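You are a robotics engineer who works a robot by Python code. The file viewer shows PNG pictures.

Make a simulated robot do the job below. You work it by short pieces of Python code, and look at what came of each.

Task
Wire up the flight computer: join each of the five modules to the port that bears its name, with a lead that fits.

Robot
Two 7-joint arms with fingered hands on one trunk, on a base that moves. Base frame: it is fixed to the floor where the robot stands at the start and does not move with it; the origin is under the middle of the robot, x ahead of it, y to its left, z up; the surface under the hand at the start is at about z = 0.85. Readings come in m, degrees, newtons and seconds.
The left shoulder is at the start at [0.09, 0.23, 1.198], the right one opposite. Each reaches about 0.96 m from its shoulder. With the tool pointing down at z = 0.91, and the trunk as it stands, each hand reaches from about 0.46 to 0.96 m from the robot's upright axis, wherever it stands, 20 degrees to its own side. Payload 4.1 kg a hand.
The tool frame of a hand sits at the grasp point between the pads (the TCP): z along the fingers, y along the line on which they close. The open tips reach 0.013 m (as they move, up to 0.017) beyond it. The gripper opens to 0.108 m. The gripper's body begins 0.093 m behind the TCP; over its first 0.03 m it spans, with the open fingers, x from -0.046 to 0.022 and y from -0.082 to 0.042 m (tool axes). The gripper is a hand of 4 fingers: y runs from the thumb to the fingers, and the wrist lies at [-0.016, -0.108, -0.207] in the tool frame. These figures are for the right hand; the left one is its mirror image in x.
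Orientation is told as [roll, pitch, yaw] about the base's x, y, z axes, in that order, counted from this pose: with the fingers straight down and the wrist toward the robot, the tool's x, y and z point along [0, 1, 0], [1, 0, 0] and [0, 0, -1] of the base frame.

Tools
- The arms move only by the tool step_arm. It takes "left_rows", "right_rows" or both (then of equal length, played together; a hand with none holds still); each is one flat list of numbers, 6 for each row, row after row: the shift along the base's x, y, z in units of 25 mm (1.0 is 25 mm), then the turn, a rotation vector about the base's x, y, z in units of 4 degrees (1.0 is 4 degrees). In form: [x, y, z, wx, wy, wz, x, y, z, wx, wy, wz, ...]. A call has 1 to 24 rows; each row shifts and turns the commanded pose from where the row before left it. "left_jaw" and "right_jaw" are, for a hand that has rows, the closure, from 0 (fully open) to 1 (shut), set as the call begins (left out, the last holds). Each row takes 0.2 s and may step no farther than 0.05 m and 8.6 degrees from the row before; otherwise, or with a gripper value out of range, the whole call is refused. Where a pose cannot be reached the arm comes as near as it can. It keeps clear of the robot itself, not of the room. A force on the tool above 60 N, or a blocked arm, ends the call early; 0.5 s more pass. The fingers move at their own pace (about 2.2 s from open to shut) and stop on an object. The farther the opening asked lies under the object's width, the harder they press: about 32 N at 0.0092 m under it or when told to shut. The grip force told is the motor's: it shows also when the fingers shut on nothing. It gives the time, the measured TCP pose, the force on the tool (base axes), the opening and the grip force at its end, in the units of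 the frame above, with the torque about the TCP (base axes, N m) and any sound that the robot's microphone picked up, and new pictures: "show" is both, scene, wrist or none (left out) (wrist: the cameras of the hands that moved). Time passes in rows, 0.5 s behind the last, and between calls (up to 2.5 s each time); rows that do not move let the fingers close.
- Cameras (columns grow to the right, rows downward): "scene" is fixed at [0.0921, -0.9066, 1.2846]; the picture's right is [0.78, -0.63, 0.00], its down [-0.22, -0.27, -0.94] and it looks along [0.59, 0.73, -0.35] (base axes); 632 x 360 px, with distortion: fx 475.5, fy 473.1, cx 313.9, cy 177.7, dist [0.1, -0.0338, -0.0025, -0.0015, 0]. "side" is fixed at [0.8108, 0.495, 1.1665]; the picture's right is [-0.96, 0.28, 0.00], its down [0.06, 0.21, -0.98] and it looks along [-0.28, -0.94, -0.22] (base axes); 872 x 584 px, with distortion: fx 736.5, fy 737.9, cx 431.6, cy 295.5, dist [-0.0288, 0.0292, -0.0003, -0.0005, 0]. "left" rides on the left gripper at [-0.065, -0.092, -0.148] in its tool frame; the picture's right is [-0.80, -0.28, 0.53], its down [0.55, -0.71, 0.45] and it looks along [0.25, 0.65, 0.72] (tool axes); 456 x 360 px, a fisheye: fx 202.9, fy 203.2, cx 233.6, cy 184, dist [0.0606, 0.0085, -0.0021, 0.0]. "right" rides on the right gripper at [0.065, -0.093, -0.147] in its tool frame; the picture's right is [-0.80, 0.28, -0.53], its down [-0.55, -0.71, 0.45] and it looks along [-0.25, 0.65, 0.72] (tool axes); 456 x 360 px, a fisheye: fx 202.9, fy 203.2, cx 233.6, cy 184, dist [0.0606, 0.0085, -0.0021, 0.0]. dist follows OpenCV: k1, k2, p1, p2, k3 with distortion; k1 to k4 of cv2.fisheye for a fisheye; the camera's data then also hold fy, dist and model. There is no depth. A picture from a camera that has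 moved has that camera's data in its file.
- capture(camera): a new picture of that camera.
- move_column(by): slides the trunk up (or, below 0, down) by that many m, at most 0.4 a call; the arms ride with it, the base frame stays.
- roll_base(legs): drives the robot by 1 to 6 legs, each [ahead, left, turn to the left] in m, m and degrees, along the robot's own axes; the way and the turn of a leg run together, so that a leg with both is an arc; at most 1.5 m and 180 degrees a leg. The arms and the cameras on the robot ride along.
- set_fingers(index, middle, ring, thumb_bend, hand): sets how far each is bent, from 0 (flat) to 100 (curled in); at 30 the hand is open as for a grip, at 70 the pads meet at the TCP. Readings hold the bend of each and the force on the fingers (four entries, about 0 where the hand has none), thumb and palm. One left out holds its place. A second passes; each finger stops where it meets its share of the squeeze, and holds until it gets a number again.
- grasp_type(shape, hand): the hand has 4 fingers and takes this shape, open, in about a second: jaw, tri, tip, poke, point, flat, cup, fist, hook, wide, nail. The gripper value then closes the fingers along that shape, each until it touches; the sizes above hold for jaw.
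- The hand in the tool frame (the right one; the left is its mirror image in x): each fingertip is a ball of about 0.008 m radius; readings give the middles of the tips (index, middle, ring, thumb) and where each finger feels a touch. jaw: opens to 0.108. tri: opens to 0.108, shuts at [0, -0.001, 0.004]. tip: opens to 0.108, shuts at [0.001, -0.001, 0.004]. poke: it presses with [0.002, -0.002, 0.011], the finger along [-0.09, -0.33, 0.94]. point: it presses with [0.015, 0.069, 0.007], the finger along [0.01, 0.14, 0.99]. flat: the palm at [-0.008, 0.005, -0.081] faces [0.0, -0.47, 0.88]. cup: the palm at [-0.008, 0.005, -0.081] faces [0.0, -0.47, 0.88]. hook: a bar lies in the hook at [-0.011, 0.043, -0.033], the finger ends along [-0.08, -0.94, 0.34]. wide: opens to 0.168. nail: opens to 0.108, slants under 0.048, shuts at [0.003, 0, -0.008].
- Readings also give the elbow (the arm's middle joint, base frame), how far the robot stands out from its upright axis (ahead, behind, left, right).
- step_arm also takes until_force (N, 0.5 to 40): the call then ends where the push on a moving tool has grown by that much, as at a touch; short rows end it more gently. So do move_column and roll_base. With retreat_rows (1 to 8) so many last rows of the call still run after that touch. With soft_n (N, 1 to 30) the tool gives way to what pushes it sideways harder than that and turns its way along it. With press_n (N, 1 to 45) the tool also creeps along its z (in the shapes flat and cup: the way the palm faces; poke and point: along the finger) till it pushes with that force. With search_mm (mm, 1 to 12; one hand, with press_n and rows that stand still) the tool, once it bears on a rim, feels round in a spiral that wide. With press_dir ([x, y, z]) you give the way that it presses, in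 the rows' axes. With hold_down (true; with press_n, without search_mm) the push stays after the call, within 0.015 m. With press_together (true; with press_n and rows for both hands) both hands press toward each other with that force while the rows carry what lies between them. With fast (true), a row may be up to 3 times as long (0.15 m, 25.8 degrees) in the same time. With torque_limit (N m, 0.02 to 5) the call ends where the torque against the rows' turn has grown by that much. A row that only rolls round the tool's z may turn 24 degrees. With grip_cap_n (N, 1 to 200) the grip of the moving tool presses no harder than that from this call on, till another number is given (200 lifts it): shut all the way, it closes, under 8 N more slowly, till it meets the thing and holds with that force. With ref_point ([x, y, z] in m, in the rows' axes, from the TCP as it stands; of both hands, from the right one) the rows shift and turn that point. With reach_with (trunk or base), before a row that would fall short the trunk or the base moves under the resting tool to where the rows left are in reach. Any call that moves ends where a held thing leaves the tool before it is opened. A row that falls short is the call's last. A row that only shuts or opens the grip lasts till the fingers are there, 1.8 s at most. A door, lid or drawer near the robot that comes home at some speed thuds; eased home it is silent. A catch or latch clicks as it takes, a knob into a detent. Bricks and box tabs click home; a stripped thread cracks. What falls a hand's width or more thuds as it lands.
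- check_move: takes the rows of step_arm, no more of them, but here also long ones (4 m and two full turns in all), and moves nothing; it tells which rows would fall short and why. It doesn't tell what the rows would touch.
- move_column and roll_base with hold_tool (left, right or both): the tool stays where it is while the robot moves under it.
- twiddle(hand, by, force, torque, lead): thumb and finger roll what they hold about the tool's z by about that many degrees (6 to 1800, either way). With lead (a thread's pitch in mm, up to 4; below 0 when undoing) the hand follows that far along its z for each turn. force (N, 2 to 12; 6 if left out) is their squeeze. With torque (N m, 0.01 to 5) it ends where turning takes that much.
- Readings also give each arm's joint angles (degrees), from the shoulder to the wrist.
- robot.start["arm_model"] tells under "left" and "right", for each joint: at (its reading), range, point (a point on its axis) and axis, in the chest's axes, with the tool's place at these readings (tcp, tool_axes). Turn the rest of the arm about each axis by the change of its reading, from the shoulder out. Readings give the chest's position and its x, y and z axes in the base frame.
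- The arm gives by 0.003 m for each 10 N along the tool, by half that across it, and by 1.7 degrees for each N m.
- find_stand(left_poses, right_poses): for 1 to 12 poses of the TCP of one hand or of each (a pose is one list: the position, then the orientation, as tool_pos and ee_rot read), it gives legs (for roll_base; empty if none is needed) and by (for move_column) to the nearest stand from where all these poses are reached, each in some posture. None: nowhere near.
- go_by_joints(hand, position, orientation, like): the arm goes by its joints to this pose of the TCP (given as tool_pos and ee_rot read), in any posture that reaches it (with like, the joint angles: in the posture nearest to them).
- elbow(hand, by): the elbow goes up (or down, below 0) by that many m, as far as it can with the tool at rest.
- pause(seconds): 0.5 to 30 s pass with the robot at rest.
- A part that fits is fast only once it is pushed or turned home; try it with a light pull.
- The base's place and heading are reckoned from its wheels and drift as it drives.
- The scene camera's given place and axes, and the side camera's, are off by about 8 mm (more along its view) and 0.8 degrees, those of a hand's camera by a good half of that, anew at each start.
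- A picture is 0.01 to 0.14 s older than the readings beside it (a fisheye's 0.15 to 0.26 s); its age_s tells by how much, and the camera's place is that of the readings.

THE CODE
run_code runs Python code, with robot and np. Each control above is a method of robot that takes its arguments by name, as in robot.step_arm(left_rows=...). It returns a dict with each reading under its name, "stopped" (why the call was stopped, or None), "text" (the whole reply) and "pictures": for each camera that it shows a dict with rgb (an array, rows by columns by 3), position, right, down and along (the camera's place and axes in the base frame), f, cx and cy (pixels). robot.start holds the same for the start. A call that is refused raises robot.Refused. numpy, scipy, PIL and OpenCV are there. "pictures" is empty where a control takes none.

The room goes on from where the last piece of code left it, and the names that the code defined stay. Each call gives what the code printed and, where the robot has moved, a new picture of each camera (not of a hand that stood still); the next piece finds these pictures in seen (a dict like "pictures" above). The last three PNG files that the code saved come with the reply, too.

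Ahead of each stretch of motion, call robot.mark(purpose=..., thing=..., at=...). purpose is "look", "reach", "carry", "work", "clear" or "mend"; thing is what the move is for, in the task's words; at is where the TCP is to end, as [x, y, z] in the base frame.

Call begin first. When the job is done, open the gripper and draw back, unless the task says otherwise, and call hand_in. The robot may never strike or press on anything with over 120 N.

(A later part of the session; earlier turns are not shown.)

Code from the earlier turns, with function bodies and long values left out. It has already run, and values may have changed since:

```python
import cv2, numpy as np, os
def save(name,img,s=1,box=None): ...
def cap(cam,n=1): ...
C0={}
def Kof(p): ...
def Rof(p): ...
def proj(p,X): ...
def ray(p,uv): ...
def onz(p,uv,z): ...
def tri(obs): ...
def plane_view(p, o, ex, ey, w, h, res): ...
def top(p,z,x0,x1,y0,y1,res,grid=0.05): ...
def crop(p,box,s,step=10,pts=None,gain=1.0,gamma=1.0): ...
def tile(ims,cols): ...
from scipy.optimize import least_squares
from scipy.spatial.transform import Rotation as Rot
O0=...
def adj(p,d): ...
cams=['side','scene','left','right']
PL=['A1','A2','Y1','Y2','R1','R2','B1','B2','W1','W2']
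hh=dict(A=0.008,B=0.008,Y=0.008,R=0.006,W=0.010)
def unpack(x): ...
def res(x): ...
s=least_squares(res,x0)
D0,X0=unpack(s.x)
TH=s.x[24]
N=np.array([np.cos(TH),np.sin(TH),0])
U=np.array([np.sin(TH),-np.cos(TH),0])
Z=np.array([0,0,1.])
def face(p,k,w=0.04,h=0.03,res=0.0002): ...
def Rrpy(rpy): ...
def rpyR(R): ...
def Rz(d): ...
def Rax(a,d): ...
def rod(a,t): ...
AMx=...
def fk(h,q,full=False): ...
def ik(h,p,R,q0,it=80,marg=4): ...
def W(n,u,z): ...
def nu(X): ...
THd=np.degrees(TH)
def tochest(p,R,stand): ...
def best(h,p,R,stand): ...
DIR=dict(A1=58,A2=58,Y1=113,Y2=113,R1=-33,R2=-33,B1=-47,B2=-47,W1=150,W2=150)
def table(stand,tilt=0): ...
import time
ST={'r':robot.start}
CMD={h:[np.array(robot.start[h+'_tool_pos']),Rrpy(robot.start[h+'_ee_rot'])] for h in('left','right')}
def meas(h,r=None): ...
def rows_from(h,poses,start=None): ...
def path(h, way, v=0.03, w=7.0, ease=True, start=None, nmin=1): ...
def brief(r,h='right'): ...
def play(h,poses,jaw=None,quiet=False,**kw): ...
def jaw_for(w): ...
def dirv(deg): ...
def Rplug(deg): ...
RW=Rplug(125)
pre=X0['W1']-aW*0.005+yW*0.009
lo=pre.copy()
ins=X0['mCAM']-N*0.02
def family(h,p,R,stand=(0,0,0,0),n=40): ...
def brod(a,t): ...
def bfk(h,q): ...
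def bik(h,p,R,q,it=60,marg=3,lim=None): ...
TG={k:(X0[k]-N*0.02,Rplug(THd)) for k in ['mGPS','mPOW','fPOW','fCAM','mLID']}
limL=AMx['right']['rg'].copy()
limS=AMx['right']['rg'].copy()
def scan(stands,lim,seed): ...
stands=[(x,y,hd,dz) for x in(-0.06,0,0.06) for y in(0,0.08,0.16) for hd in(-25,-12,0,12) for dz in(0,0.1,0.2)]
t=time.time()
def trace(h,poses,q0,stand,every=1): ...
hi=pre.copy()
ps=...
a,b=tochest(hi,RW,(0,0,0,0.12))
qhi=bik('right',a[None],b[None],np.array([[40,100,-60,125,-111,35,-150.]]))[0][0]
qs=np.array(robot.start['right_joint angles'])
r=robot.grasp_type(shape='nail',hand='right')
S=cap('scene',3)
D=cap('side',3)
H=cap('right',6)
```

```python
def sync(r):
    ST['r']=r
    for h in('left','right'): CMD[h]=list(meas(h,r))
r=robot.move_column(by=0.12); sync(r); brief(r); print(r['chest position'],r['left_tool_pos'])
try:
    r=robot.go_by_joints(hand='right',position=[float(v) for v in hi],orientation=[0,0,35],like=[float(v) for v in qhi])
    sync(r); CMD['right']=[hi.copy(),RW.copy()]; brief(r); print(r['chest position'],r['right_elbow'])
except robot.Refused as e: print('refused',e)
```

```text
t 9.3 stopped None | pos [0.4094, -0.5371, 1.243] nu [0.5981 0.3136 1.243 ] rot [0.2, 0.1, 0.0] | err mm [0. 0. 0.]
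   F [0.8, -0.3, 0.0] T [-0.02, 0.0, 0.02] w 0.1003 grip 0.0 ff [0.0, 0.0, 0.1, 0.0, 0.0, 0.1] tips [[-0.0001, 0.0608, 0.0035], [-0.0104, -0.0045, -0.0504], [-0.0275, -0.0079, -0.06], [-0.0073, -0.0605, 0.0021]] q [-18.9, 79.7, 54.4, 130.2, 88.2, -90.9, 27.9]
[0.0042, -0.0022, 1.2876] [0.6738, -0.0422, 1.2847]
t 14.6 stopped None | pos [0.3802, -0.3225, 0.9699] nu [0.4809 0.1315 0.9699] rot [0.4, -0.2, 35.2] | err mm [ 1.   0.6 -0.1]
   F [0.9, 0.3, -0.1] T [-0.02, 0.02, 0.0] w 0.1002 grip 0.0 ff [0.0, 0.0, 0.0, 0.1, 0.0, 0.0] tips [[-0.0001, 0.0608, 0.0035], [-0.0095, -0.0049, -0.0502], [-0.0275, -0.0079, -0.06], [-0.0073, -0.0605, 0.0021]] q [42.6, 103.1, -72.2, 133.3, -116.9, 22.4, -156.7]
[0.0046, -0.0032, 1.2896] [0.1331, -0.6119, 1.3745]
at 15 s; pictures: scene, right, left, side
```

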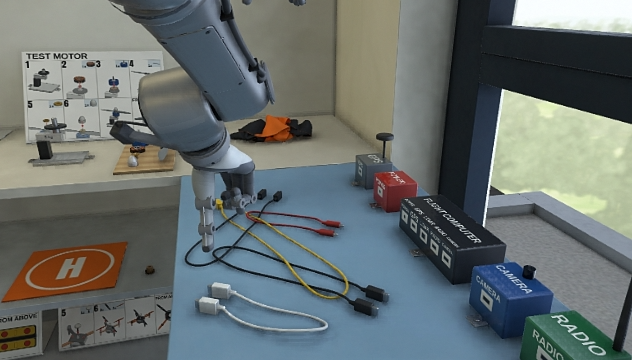

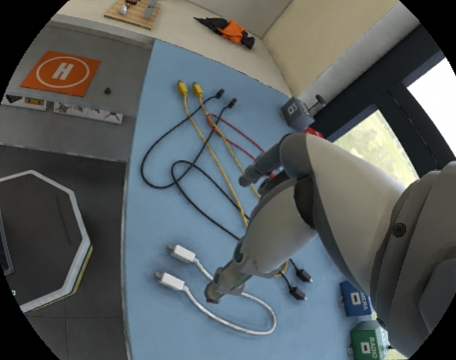

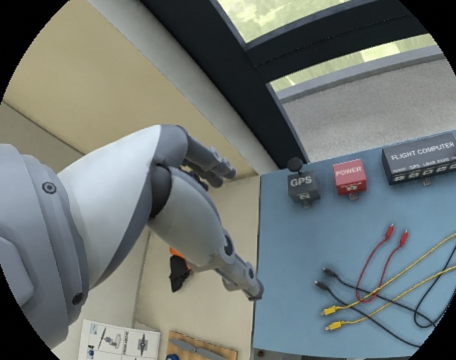

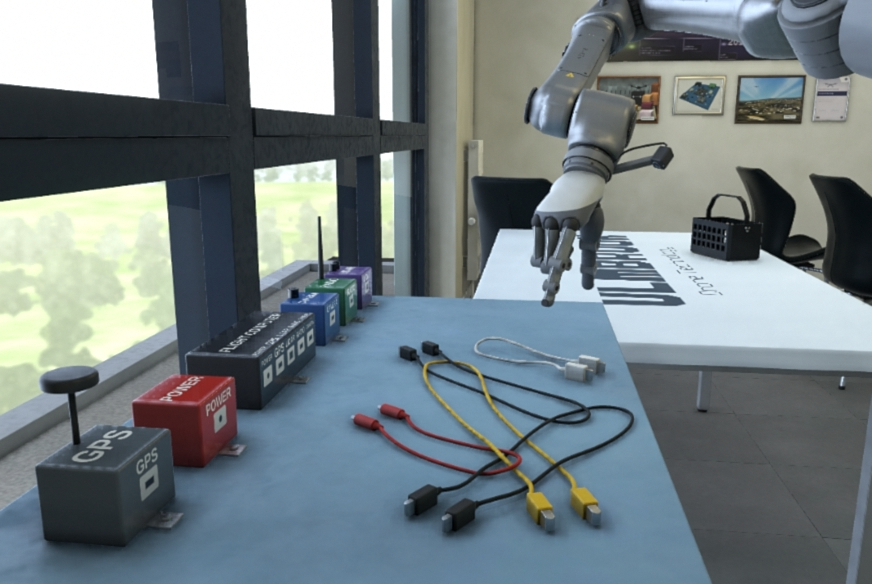

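```python
def look(n=6):
    V={c:cap(c,n if c in('left','right') else 2) for c in cams}
    V['r']=ST['r']; return V
def cal(V,c): return adj(V[c],D0[c])
def tipsW(r,h='right'):
    p,R=meas(h,r); return p+np.array(r[h+'_fingertips'])@R.T
def around(p,X,half,s,pts=None,**kw):
    c=proj(p,X); x0=int(round(c[0]-half)); y0=int(round(c[1]-half))
    return crop(p,(x0,y0,x0+2*half,y0+2*half),s,pts=proj(p,X if pts is None else pts),**kw)
V1=look(); q=cal(V1,'right')
p,R=meas('right'); print('cam in tool',R.T@(V1['right']['position']-p),Rof(V1['right'])@R)
ims=[around(q,X0[k],16,11,gamma=0.8) for k in ['W1','W2','B1','B2','Y1','Y2','A1','A2','mGPS','mCAM','mRAD']]
save('a.png',tile(ims,4))
T=tipsW(ST['r'])
save('b.png',tile([around(cal(V1,c),T[i],16,11,gamma=0.8) for i in(0,3) for c in('right','scene','side')],3))
```

```text
cam in tool [ 0.0667 -0.0932 -0.148 ] [[-0.7978  0.2835 -0.5321]
 [-0.5484 -0.7081  0.4449]
 [-0.2506  0.6468  0.7203]]
at 22 s; pictures: a.png, b.png
```

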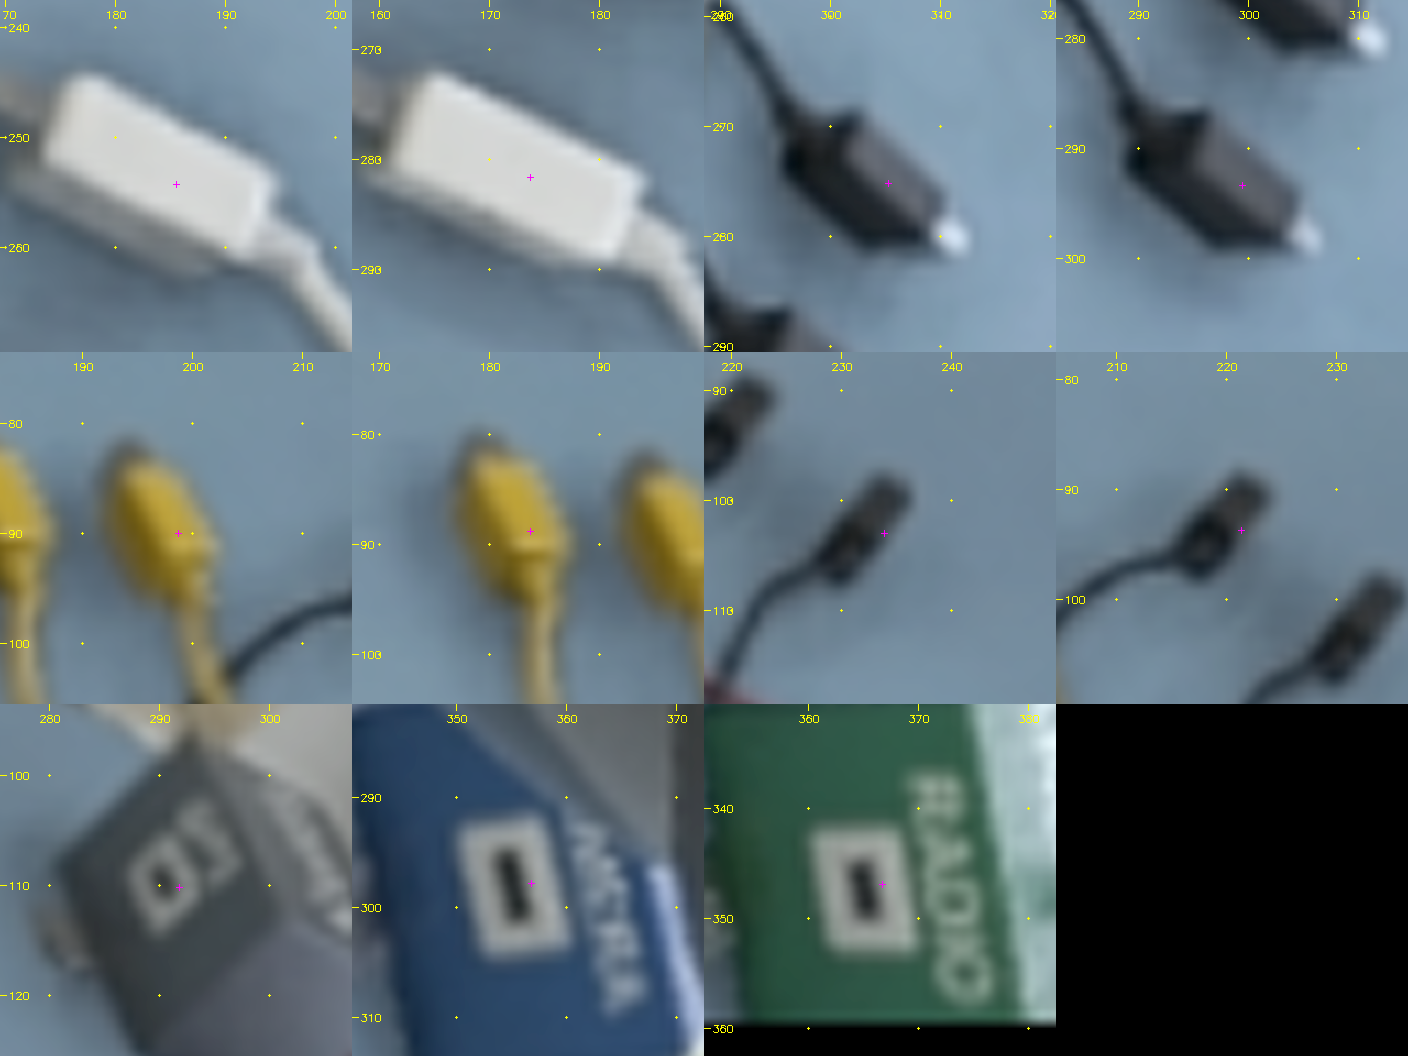

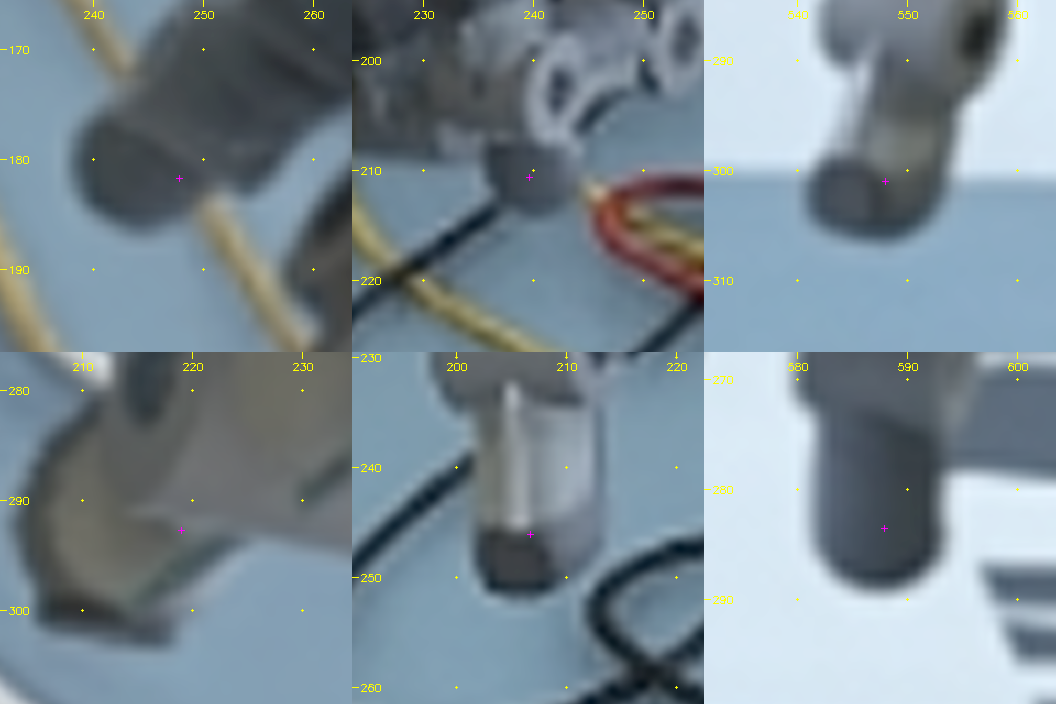

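```python
VIEWS=[dict(c=c,p=C0[c],obs=dict(O0[c])) for c in cams]
def strip(p): return {k:v for k,v in p.items() if k!='rgb'}
VIEWS.append(dict(c='right',p=V1['right'],obs=dict(W1=(182.9,253.9),W2=(171.6,281.6),B1=(302.9,275.2),B2=(297.1,293.4),Y1=(196.9,89.7),Y2=(181.8,88.4),A1=(231.9,102.7),A2=(219.5,93.3),mGPS=(290.3,109.8),mCAM=(355.2,298.2),mRAD=(365.0,347.4))))
# known points (fingertips): camera, picture, point in base frame, pixel, sigma in px
KN=[('right',V1['right'],T[0],(244.6,180.3),1.0),('right',V1['right'],T[3],(213.3,292.3),1.2),
    ('side',V1['side'],T[3],(587.3,283.4),0.7),('scene',V1['scene'],T[3],(207.6,246.0),0.7),('side',V1['side'],T[0],(548.0,301.0),0.8),('scene',V1['scene'],T[0],(239.8,209.8),0.8)]
ZT_OBS=[]
def solve(verbose=True):
    global D0,X0,TH,THd,N,U,ZT,XS
    hv=[i for i,v in enumerate(VIEWS) if v['c'] in('left','right')]
    def res(x):
        D,X=unpack(x); r=[]
        for i,v in enumerate(VIEWS):
            d=D[v['c']]
            if i in hv:
                e=x[68+6*hv.index(i):74+6*hv.index(i)]; d=d+e; r+=list(e[:3]/0.0006)+list(e[3:]/np.radians(0.15))
            ks=list(v['obs']); r+=list(((proj(adj(v['p'],d),np.array([X[k] for k in ks]))-np.array([v['obs'][k] for k in ks]))/v.get('sig',0.3)).ravel())
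        for c,p,Xk,uv,sg in KN: r+=list((proj(adj(p,D[c]),Xk)-uv)/sg)
        for c in cams:
            s_=1 if c in('side','scene') else 0.55
            r+=list(D[c][:3]/(0.005*s_))+list(D[c][3:]/(np.radians(0.5)*s_))
        for k in PL: r.append((X[k][2]-x[27]-hh[k[0]])/0.0005)
        for z,sg in ZT_OBS: r.append((x[27]-z)/sg)
        return np.array(r)
    x0=np.r_[XS,np.zeros(68+6*len(hv)-len(XS))]
    s=least_squares(res,x0); XS=s.x; D0,X0=unpack(s.x); TH=s.x[24]; THd=np.degrees(TH); ZT=s.x[27]
    N=np.array([np.cos(TH),np.sin(TH),0]); U=np.array([np.sin(TH),-np.cos(TH),0])
    if verbose:
        print('cost',s.cost,'n',len(s.fun),'th',THd,'n,zp,zt',s.x[25:28],'u',s.x[28:38])
        for c in cams: print(c,D0[c][:3]*1000,np.degrees(D0[c][3:]))
        print('known',[np.round(proj(adj(p,D0[c]),Xk)-uv,1).tolist() for c,p,Xk,uv,sg in KN])
        for j,i in enumerate(hv): print('view',i,np.round(s.x[68+6*j:71+6*j]*1000,1),np.round(np.degrees(s.x[71+6*j:74+6*j]),2))
        print('sd',np.sqrt(np.diag(np.linalg.inv(s.jac.T@s.jac)))[24:38])
XS=s.x.copy(); solve()
for k in PL: print(k,X0[k])
q=cal(V1,'right')
save('a.png',top(q,ZT+0.02,0.30,0.42,-0.40,-0.28,0.00015,grid=0.01))
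```

```text
cost 43.51385495645003 n 224 th -24.97328291819185 n,zp,zt [0.8349 0.8849 0.8507] u [-0.2732 -0.1325  0.0022  0.0439  0.0857  0.1277  0.1698  0.2855  0.406   0.5247]
side [-4.3943  4.5989  4.9846] [-0.2769 -0.5206 -0.1865]
scene [ 2.7589 -0.6579 -7.9109] [ 0.1543  0.4844 -0.0389]
left [-1.3403  1.9865 -0.4641] [ 0.1364 -0.0774  0.2187]
right [ 3.0238 -1.4993 -2.1998] [-0.0601 -0.1431 -0.1277]
known [[0.3, 0.7], [1.8, -1.0], [0.4, 0.2], [-0.7, -0.4], [-0.2, 0.1], [-0.1, 0.6]]
view 2 [-0.1  0.1 -0. ] [ 0.04 -0.02  0.07]
view 3 [-0.4  0.  -0. ] [-0.03  0.19 -0.04]
view 4 [-0.1 -0.1 -0.3] [ 0.02 -0.11 -0.05]
sd [0.0023 0.0011 0.0009 0.0007 0.0021 0.0018 0.0017 0.0017 0.0016 0.0016 0.0016 0.0016 0.0019 0.0022]
A1 [ 0.6535 -0.0599  0.8586]
A2 [ 0.6314 -0.0266  0.8586]
Y1 [ 0.5649 -0.0168  0.8587]
Y2 [ 0.5249 -0.0135  0.8584]
R1 [ 0.6615 -0.2491  0.8567]
R2 [ 0.6264 -0.2708  0.8567]
B1 [ 0.5523 -0.4773  0.8585]
B2 [ 0.5145 -0.4918  0.8588]
W1 [ 0.3683 -0.325   0.8611]
W2 [ 0.3364 -0.3486  0.8608]
at 22 s; pictures: a.png
```

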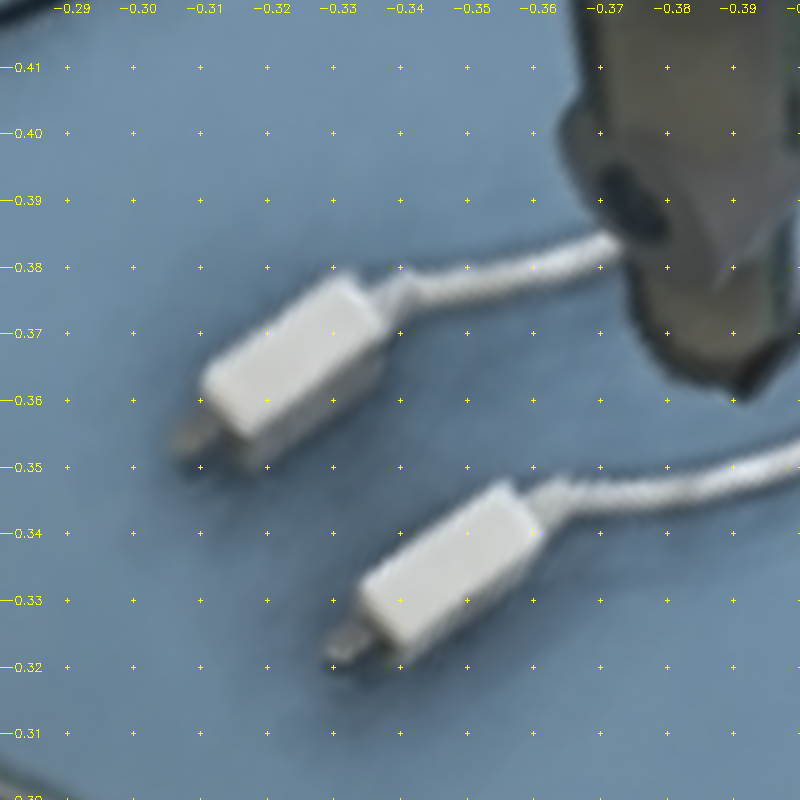

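```python
cW=np.array([0.3675,-0.3246,0]); aW=dirv(126.5); RW=Rplug(126.5); yW=RW[:,1]
# thumb pad 3 mm outside the near face, opening 0.034
g=cW-aW*0.006+yW*(-0.0057-0.003+0.017); g[2]=0.892
robot.mark(purpose='reach',thing='white lead for CAMERA',at=[float(v) for v in g])
ps=path('right',[(g,RW)],v=0.012)
print(len(ps)); r=play('right',ps,jaw=jaw_for(0.034))
V2=look(); T=tipsW(ST['r']); p,R=meas('right')
save('a.png',tile([around(cal(V2,c),p,40,8,pts=T[[0,3]],gamma=0.8) for c in('right','scene','side')],2))
```

```text
9
t 24.5 stopped None | pos [0.3764, -0.3249, 0.8909] nu [0.4784 0.1356 0.8909] rot [0.1, 0.3, 36.1] | err mm [-1.3 -0.4 -1.1]
   F [0.3, 0.4, 0.0] T [0.0, 0.04, 0.02] w 0.0329 grip 0.1 ff [0.1, 0.1, 0.0, 0.1, 0.0, 0.0] tips [[0.0008, 0.0237, -0.0066], [-0.0095, -0.0049, -0.0502], [-0.0275, -0.0079, -0.06], [-0.0015, -0.0262, -0.0085]] q [33.8, 93.9, -70.9, 128.3, -134.0, 22.0, -147.6]
   extra {"right joints allow a turn about the tool's z of": [350.0, 0.0]}
at 24 s; pictures: scene, right, side, a.png
```

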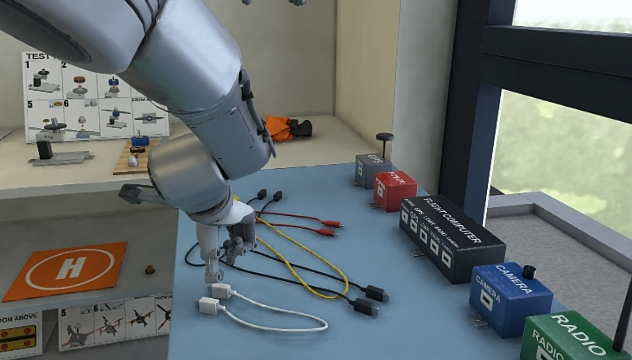

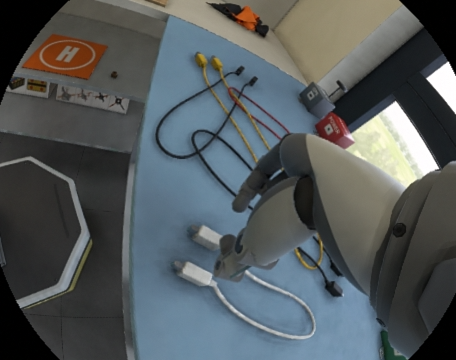

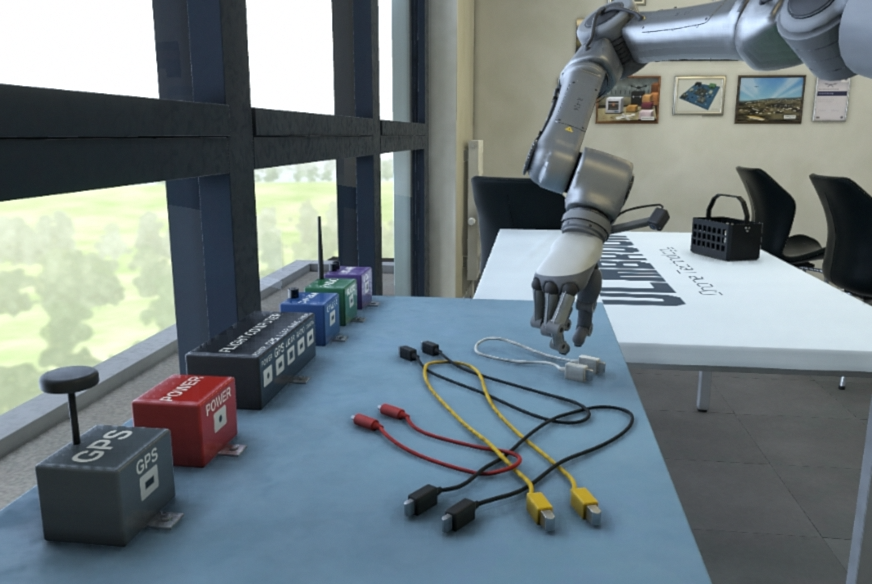

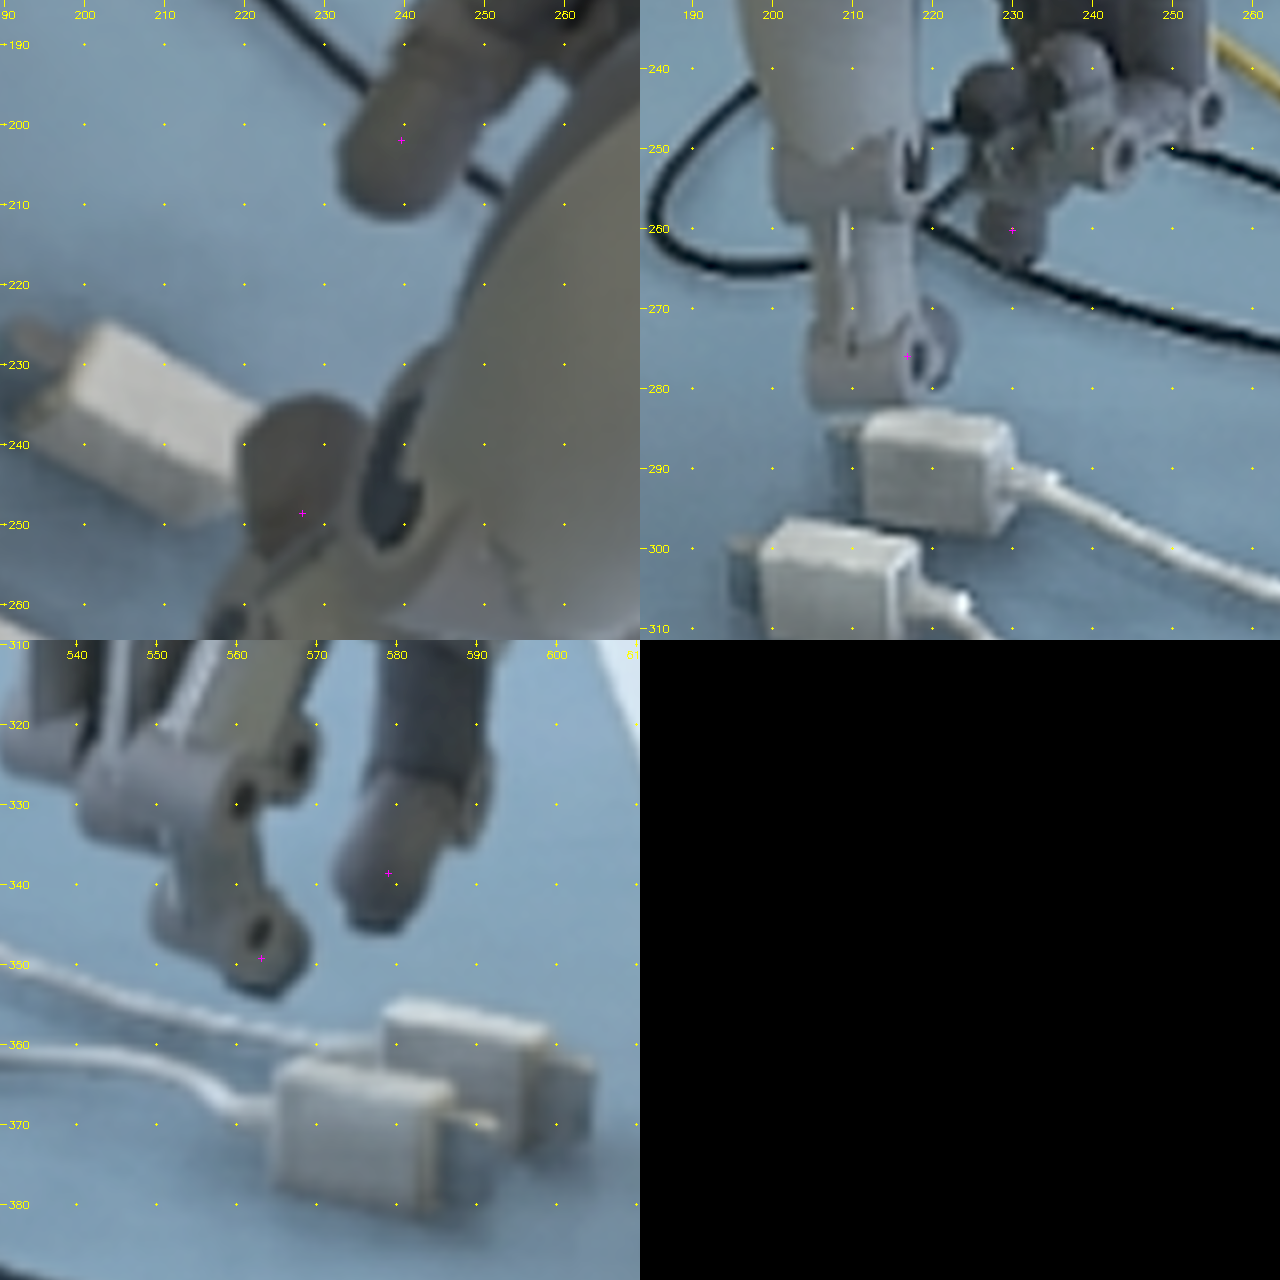

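```python
def toolcam(V,c,r=None):
    p,R=meas('right',r or V['r']); q=cal(V,c); q=dict(q)
    q['position']=R.T@(q['position']-p)
    for k in('right','down','along'): q[k]=R.T@q[k]
    return q
def onplane(q,uv,ax,val):
    v=ray(q,uv); return q['position']+v*(val-q['position'][ax])/v[ax]
for c,uv,x in [('side',(563,346),0.009),('side',(561,329.5),0.012),('right',(218.5,262.5),0.007),('right',(238.3,245),0.008),('scene',(218.3,276.3),-0.010),('scene',(217.8,252.5),-0.012)]:
    print(c,uv,onplane(toolcam(V2,c),uv,0,x),toolcam(V2,c)['position'])
ims=[]
for c in('right','scene','side'):
    q=toolcam(V2,c); im=plane_view(q,[0.0,-0.07,-0.06],[0,1,0],[0,0,1],0.14,0.08,0.00015).copy()
    for i in range(15):
        for j in range(9): cv2.circle(im,(int(i*0.01/0.00015),int(j*0.01/0.00015)),2,(255,255,0),-1)
    ims.append(im)
save('a.png',tile(ims,1)[:1600],0.85)
save('b.png',crop(V2['right'],(170,130,310,310),7,gamma=0.7))
```

```text
side (563, 346) [ 0.009   0.041  -0.0164] [ 0.4012  0.8322 -0.2737]
side (561, 329.5) [ 0.012   0.054  -0.0407] [ 0.4012  0.8322 -0.2737]
right (218.5, 262.5) [ 0.007  -0.0448 -0.0205] [ 0.0637 -0.0929 -0.1507]
right (238.3, 245) [ 0.008  -0.0365 -0.0435] [ 0.0637 -0.0929 -0.1507]
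scene (218.3, 276.3) [-0.01   -0.0376 -0.0164] [-0.3064 -0.5807 -0.3946]
scene (217.8, 252.5) [-0.012  -0.0376 -0.056 ] [-0.3064 -0.5807 -0.3946]
at 24 s; pictures: a.png, b.png
```

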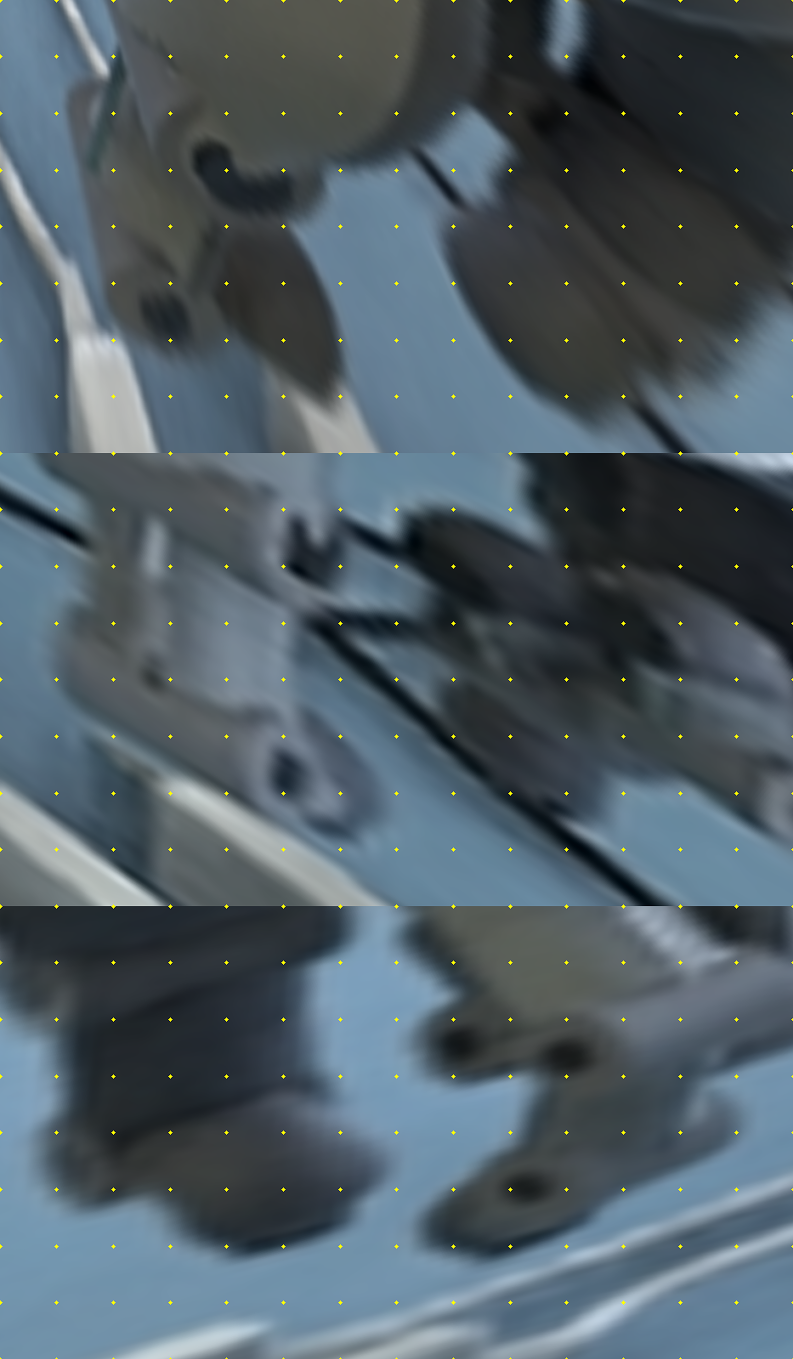

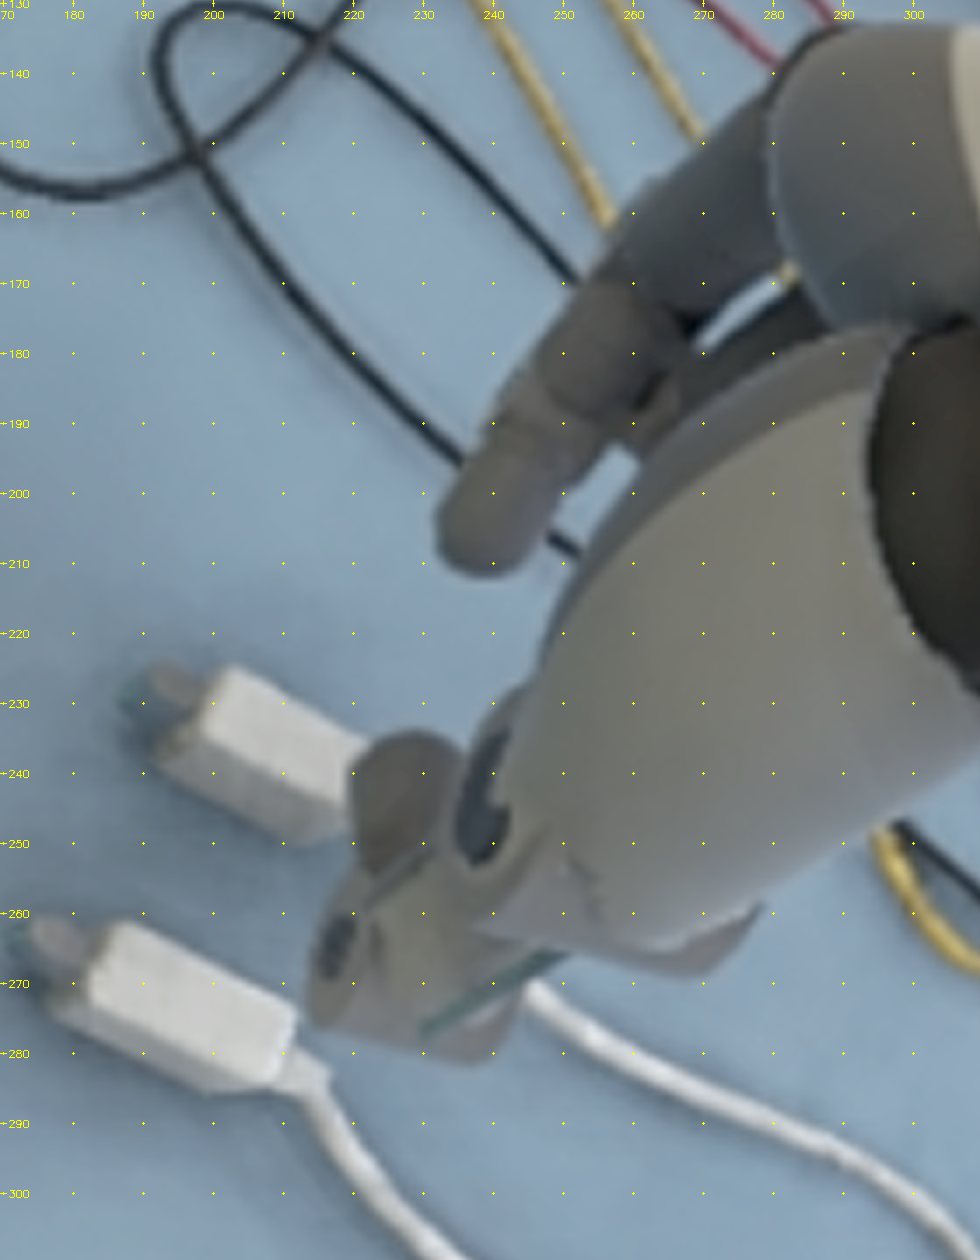

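```python
p0=CMD['right'][0].copy(); a1=p0.copy(); a1[2]=0.8655
a2=a1+yW*0.0045; a3=a2+yW*0.0145+Z*0.005
robot.mark(purpose='work',thing='white lead for CAMERA: lay its plug flat',at=[float(v) for v in a3])
ps=path('right',[(a1,RW)],v=0.009)+path('right',[(a2,RW),(a3,RW)],v=0.004,start=(a1,RW),ease=False)
print(len(ps)); r=play('right',ps,until_force=5)
V3=look(); T=tipsW(ST['r']); p,R=meas('right')
save('a.png',tile([around(cal(V3,c),p,40,8,pts=T[[0,3]],gamma=0.8) for c in('right','scene','side')],2))
```

```text
10
t 27.1 stopped None | pos [0.3917, -0.3134, 0.8702] nu [0.4874 0.1187 0.8702] rot [0.1, 0.3, 36.2] | err mm [-1.3 -0.2 -0.3]
   F [-0.2, 0.3, -0.4] T [-0.01, 0.03, 0.01] w 0.0334 grip 0.0 ff [0.0, 0.1, 0.0, 0.0, 0.1, 0.0] tips [[0.001, 0.0248, -0.0073], [-0.0095, -0.0049, -0.0502], [-0.0269, -0.0074, -0.0602], [-0.0015, -0.0262, -0.0085]] q [33.5, 89.0, -70.2, 125.4, -135.6, 24.2, -147.1]
   extra {"right joints allow a turn about the tool's z of": [360.0, 0.0]}
at 27 s; pictures: scene, right, side, a.png
```

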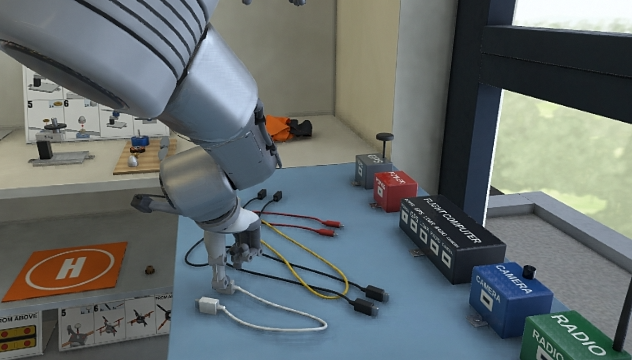

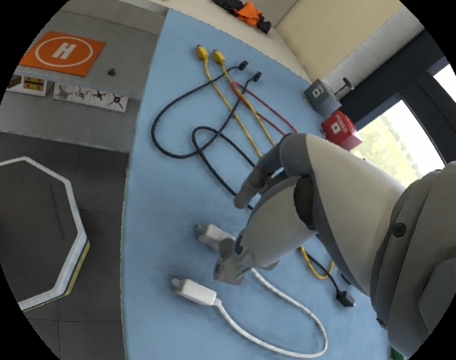

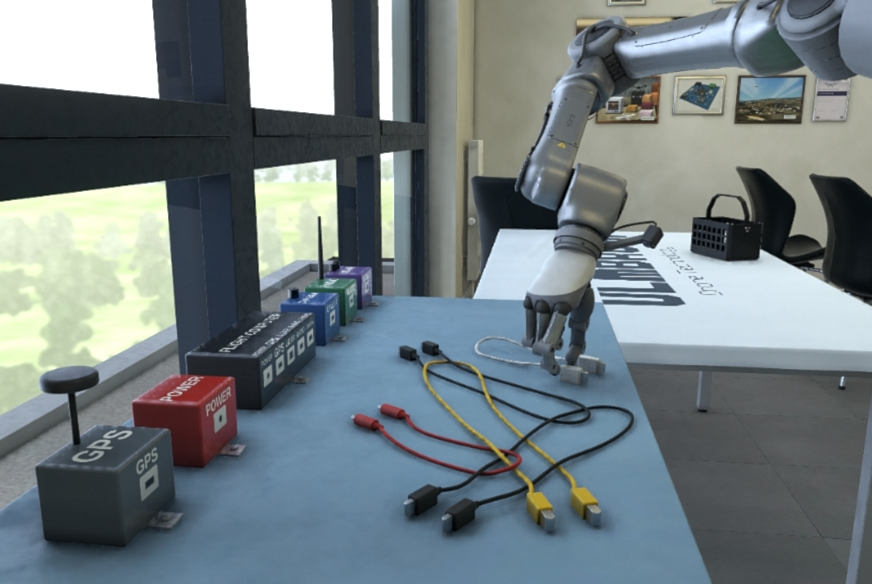

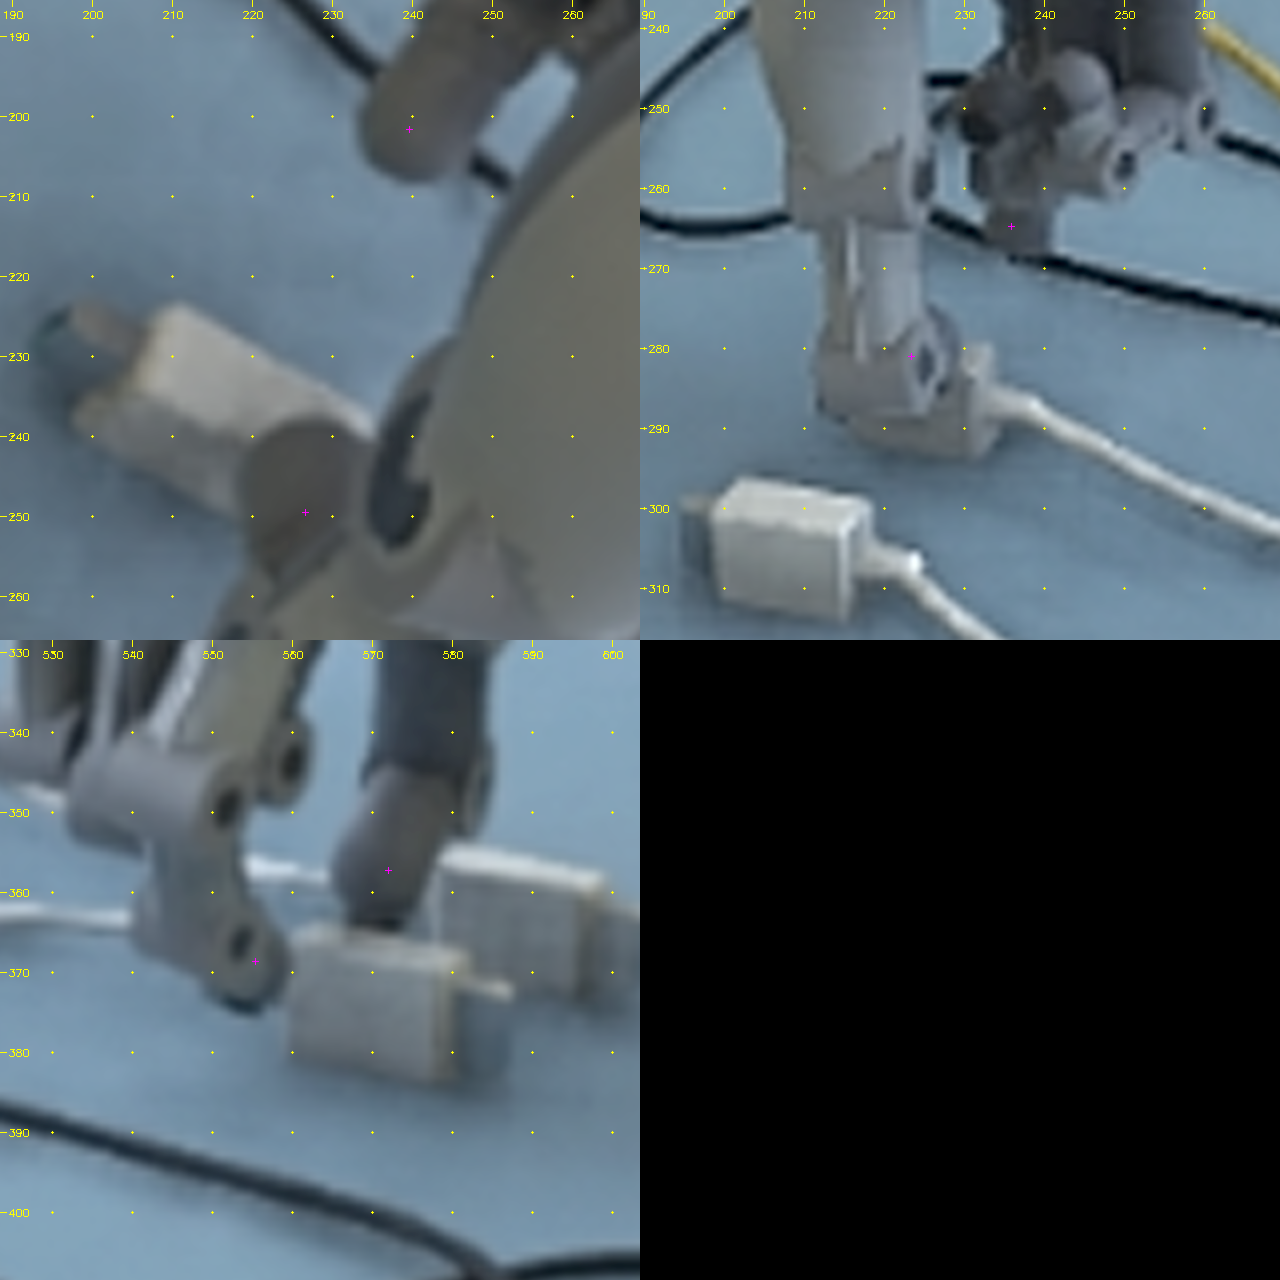

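```python
def boxpts(c,R,L,Wd,Ht):
    s_=np.array([[x,y,z] for x in(-1,1) for y in(-1,1) for z in(-1,1)])*[L/2,Wd/2,Ht/2]
    return c+s_@R.T
EDG=[(0,1),(0,2),(0,4),(1,3),(1,5),(2,3),(2,6),(3,7),(4,5),(4,6),(5,7),(6,7)]
def wire(p,X,half,s,boxes,col=(255,0,255),pts=None,**kw):
    c=proj(p,X); x0=int(round(c[0]-half)); y0=int(round(c[1]-half))
    im=crop(p,(x0,y0,x0+2*half,y0+2*half),s,pts=None if pts is None else proj(p,pts),**kw)
    for b in boxes:
        uv=((proj(p,b)+0.5-[x0,y0])*s-0.5)
        for i,j in EDG: cv2.line(im,tuple(np.round(uv[i]).astype(int)),tuple(np.round(uv[j]).astype(int)),col,1,cv2.LINE_AA)
    return im
ims=[]
for V,dy in((V2,0),(V3,0.011)):
    c=cW+yW*dy+Z*(ZT+0.0105); b=boxpts(c,Rz(126.5),0.027,0.0115,0.021)
    ims+=[wire(cal(V,k),c,h_,sc,[b],gamma=0.8) for k,h_,sc in(('right',30,8),('scene',20,12),('side',20,12))]
save('a.png',tile(ims,3))
```

```text
at 27 s; pictures: a.png
```

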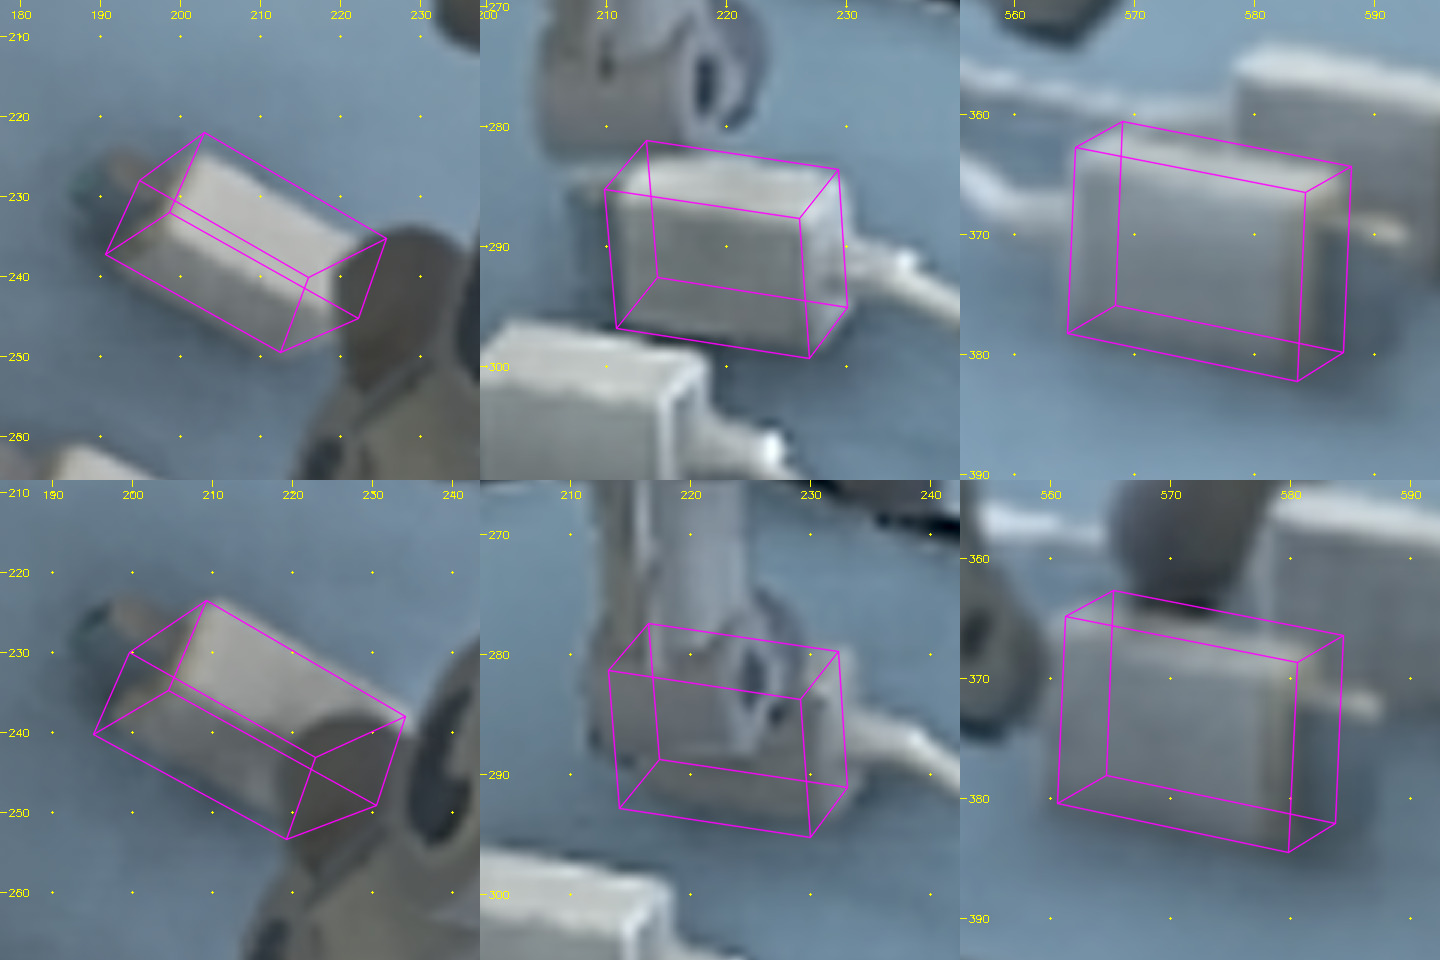

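```python
def diffim(a,b):
    ga=a.mean(2); gb=b.mean(2); gb=gb*np.median(ga)/np.median(gb)
    return np.clip(np.stack([ga,gb,gb],-1),0,255).astype(np.uint8)
save('a.png',crop(diffim(V1['scene']['rgb'],V3['scene']['rgb']),(190,265,345,345),8))
a=top(cal(V1,'right'),ZT+0.003,0.29,0.48,-0.53,-0.28,0.0003,grid=0.02); b=top(cal(V3,'right'),ZT+0.003,0.29,0.48,-0.53,-0.28,0.0003,grid=0.02)
save('b.png',tile([a,b],1))
```

```text
at 27 s; pictures: a.png, b.png
```

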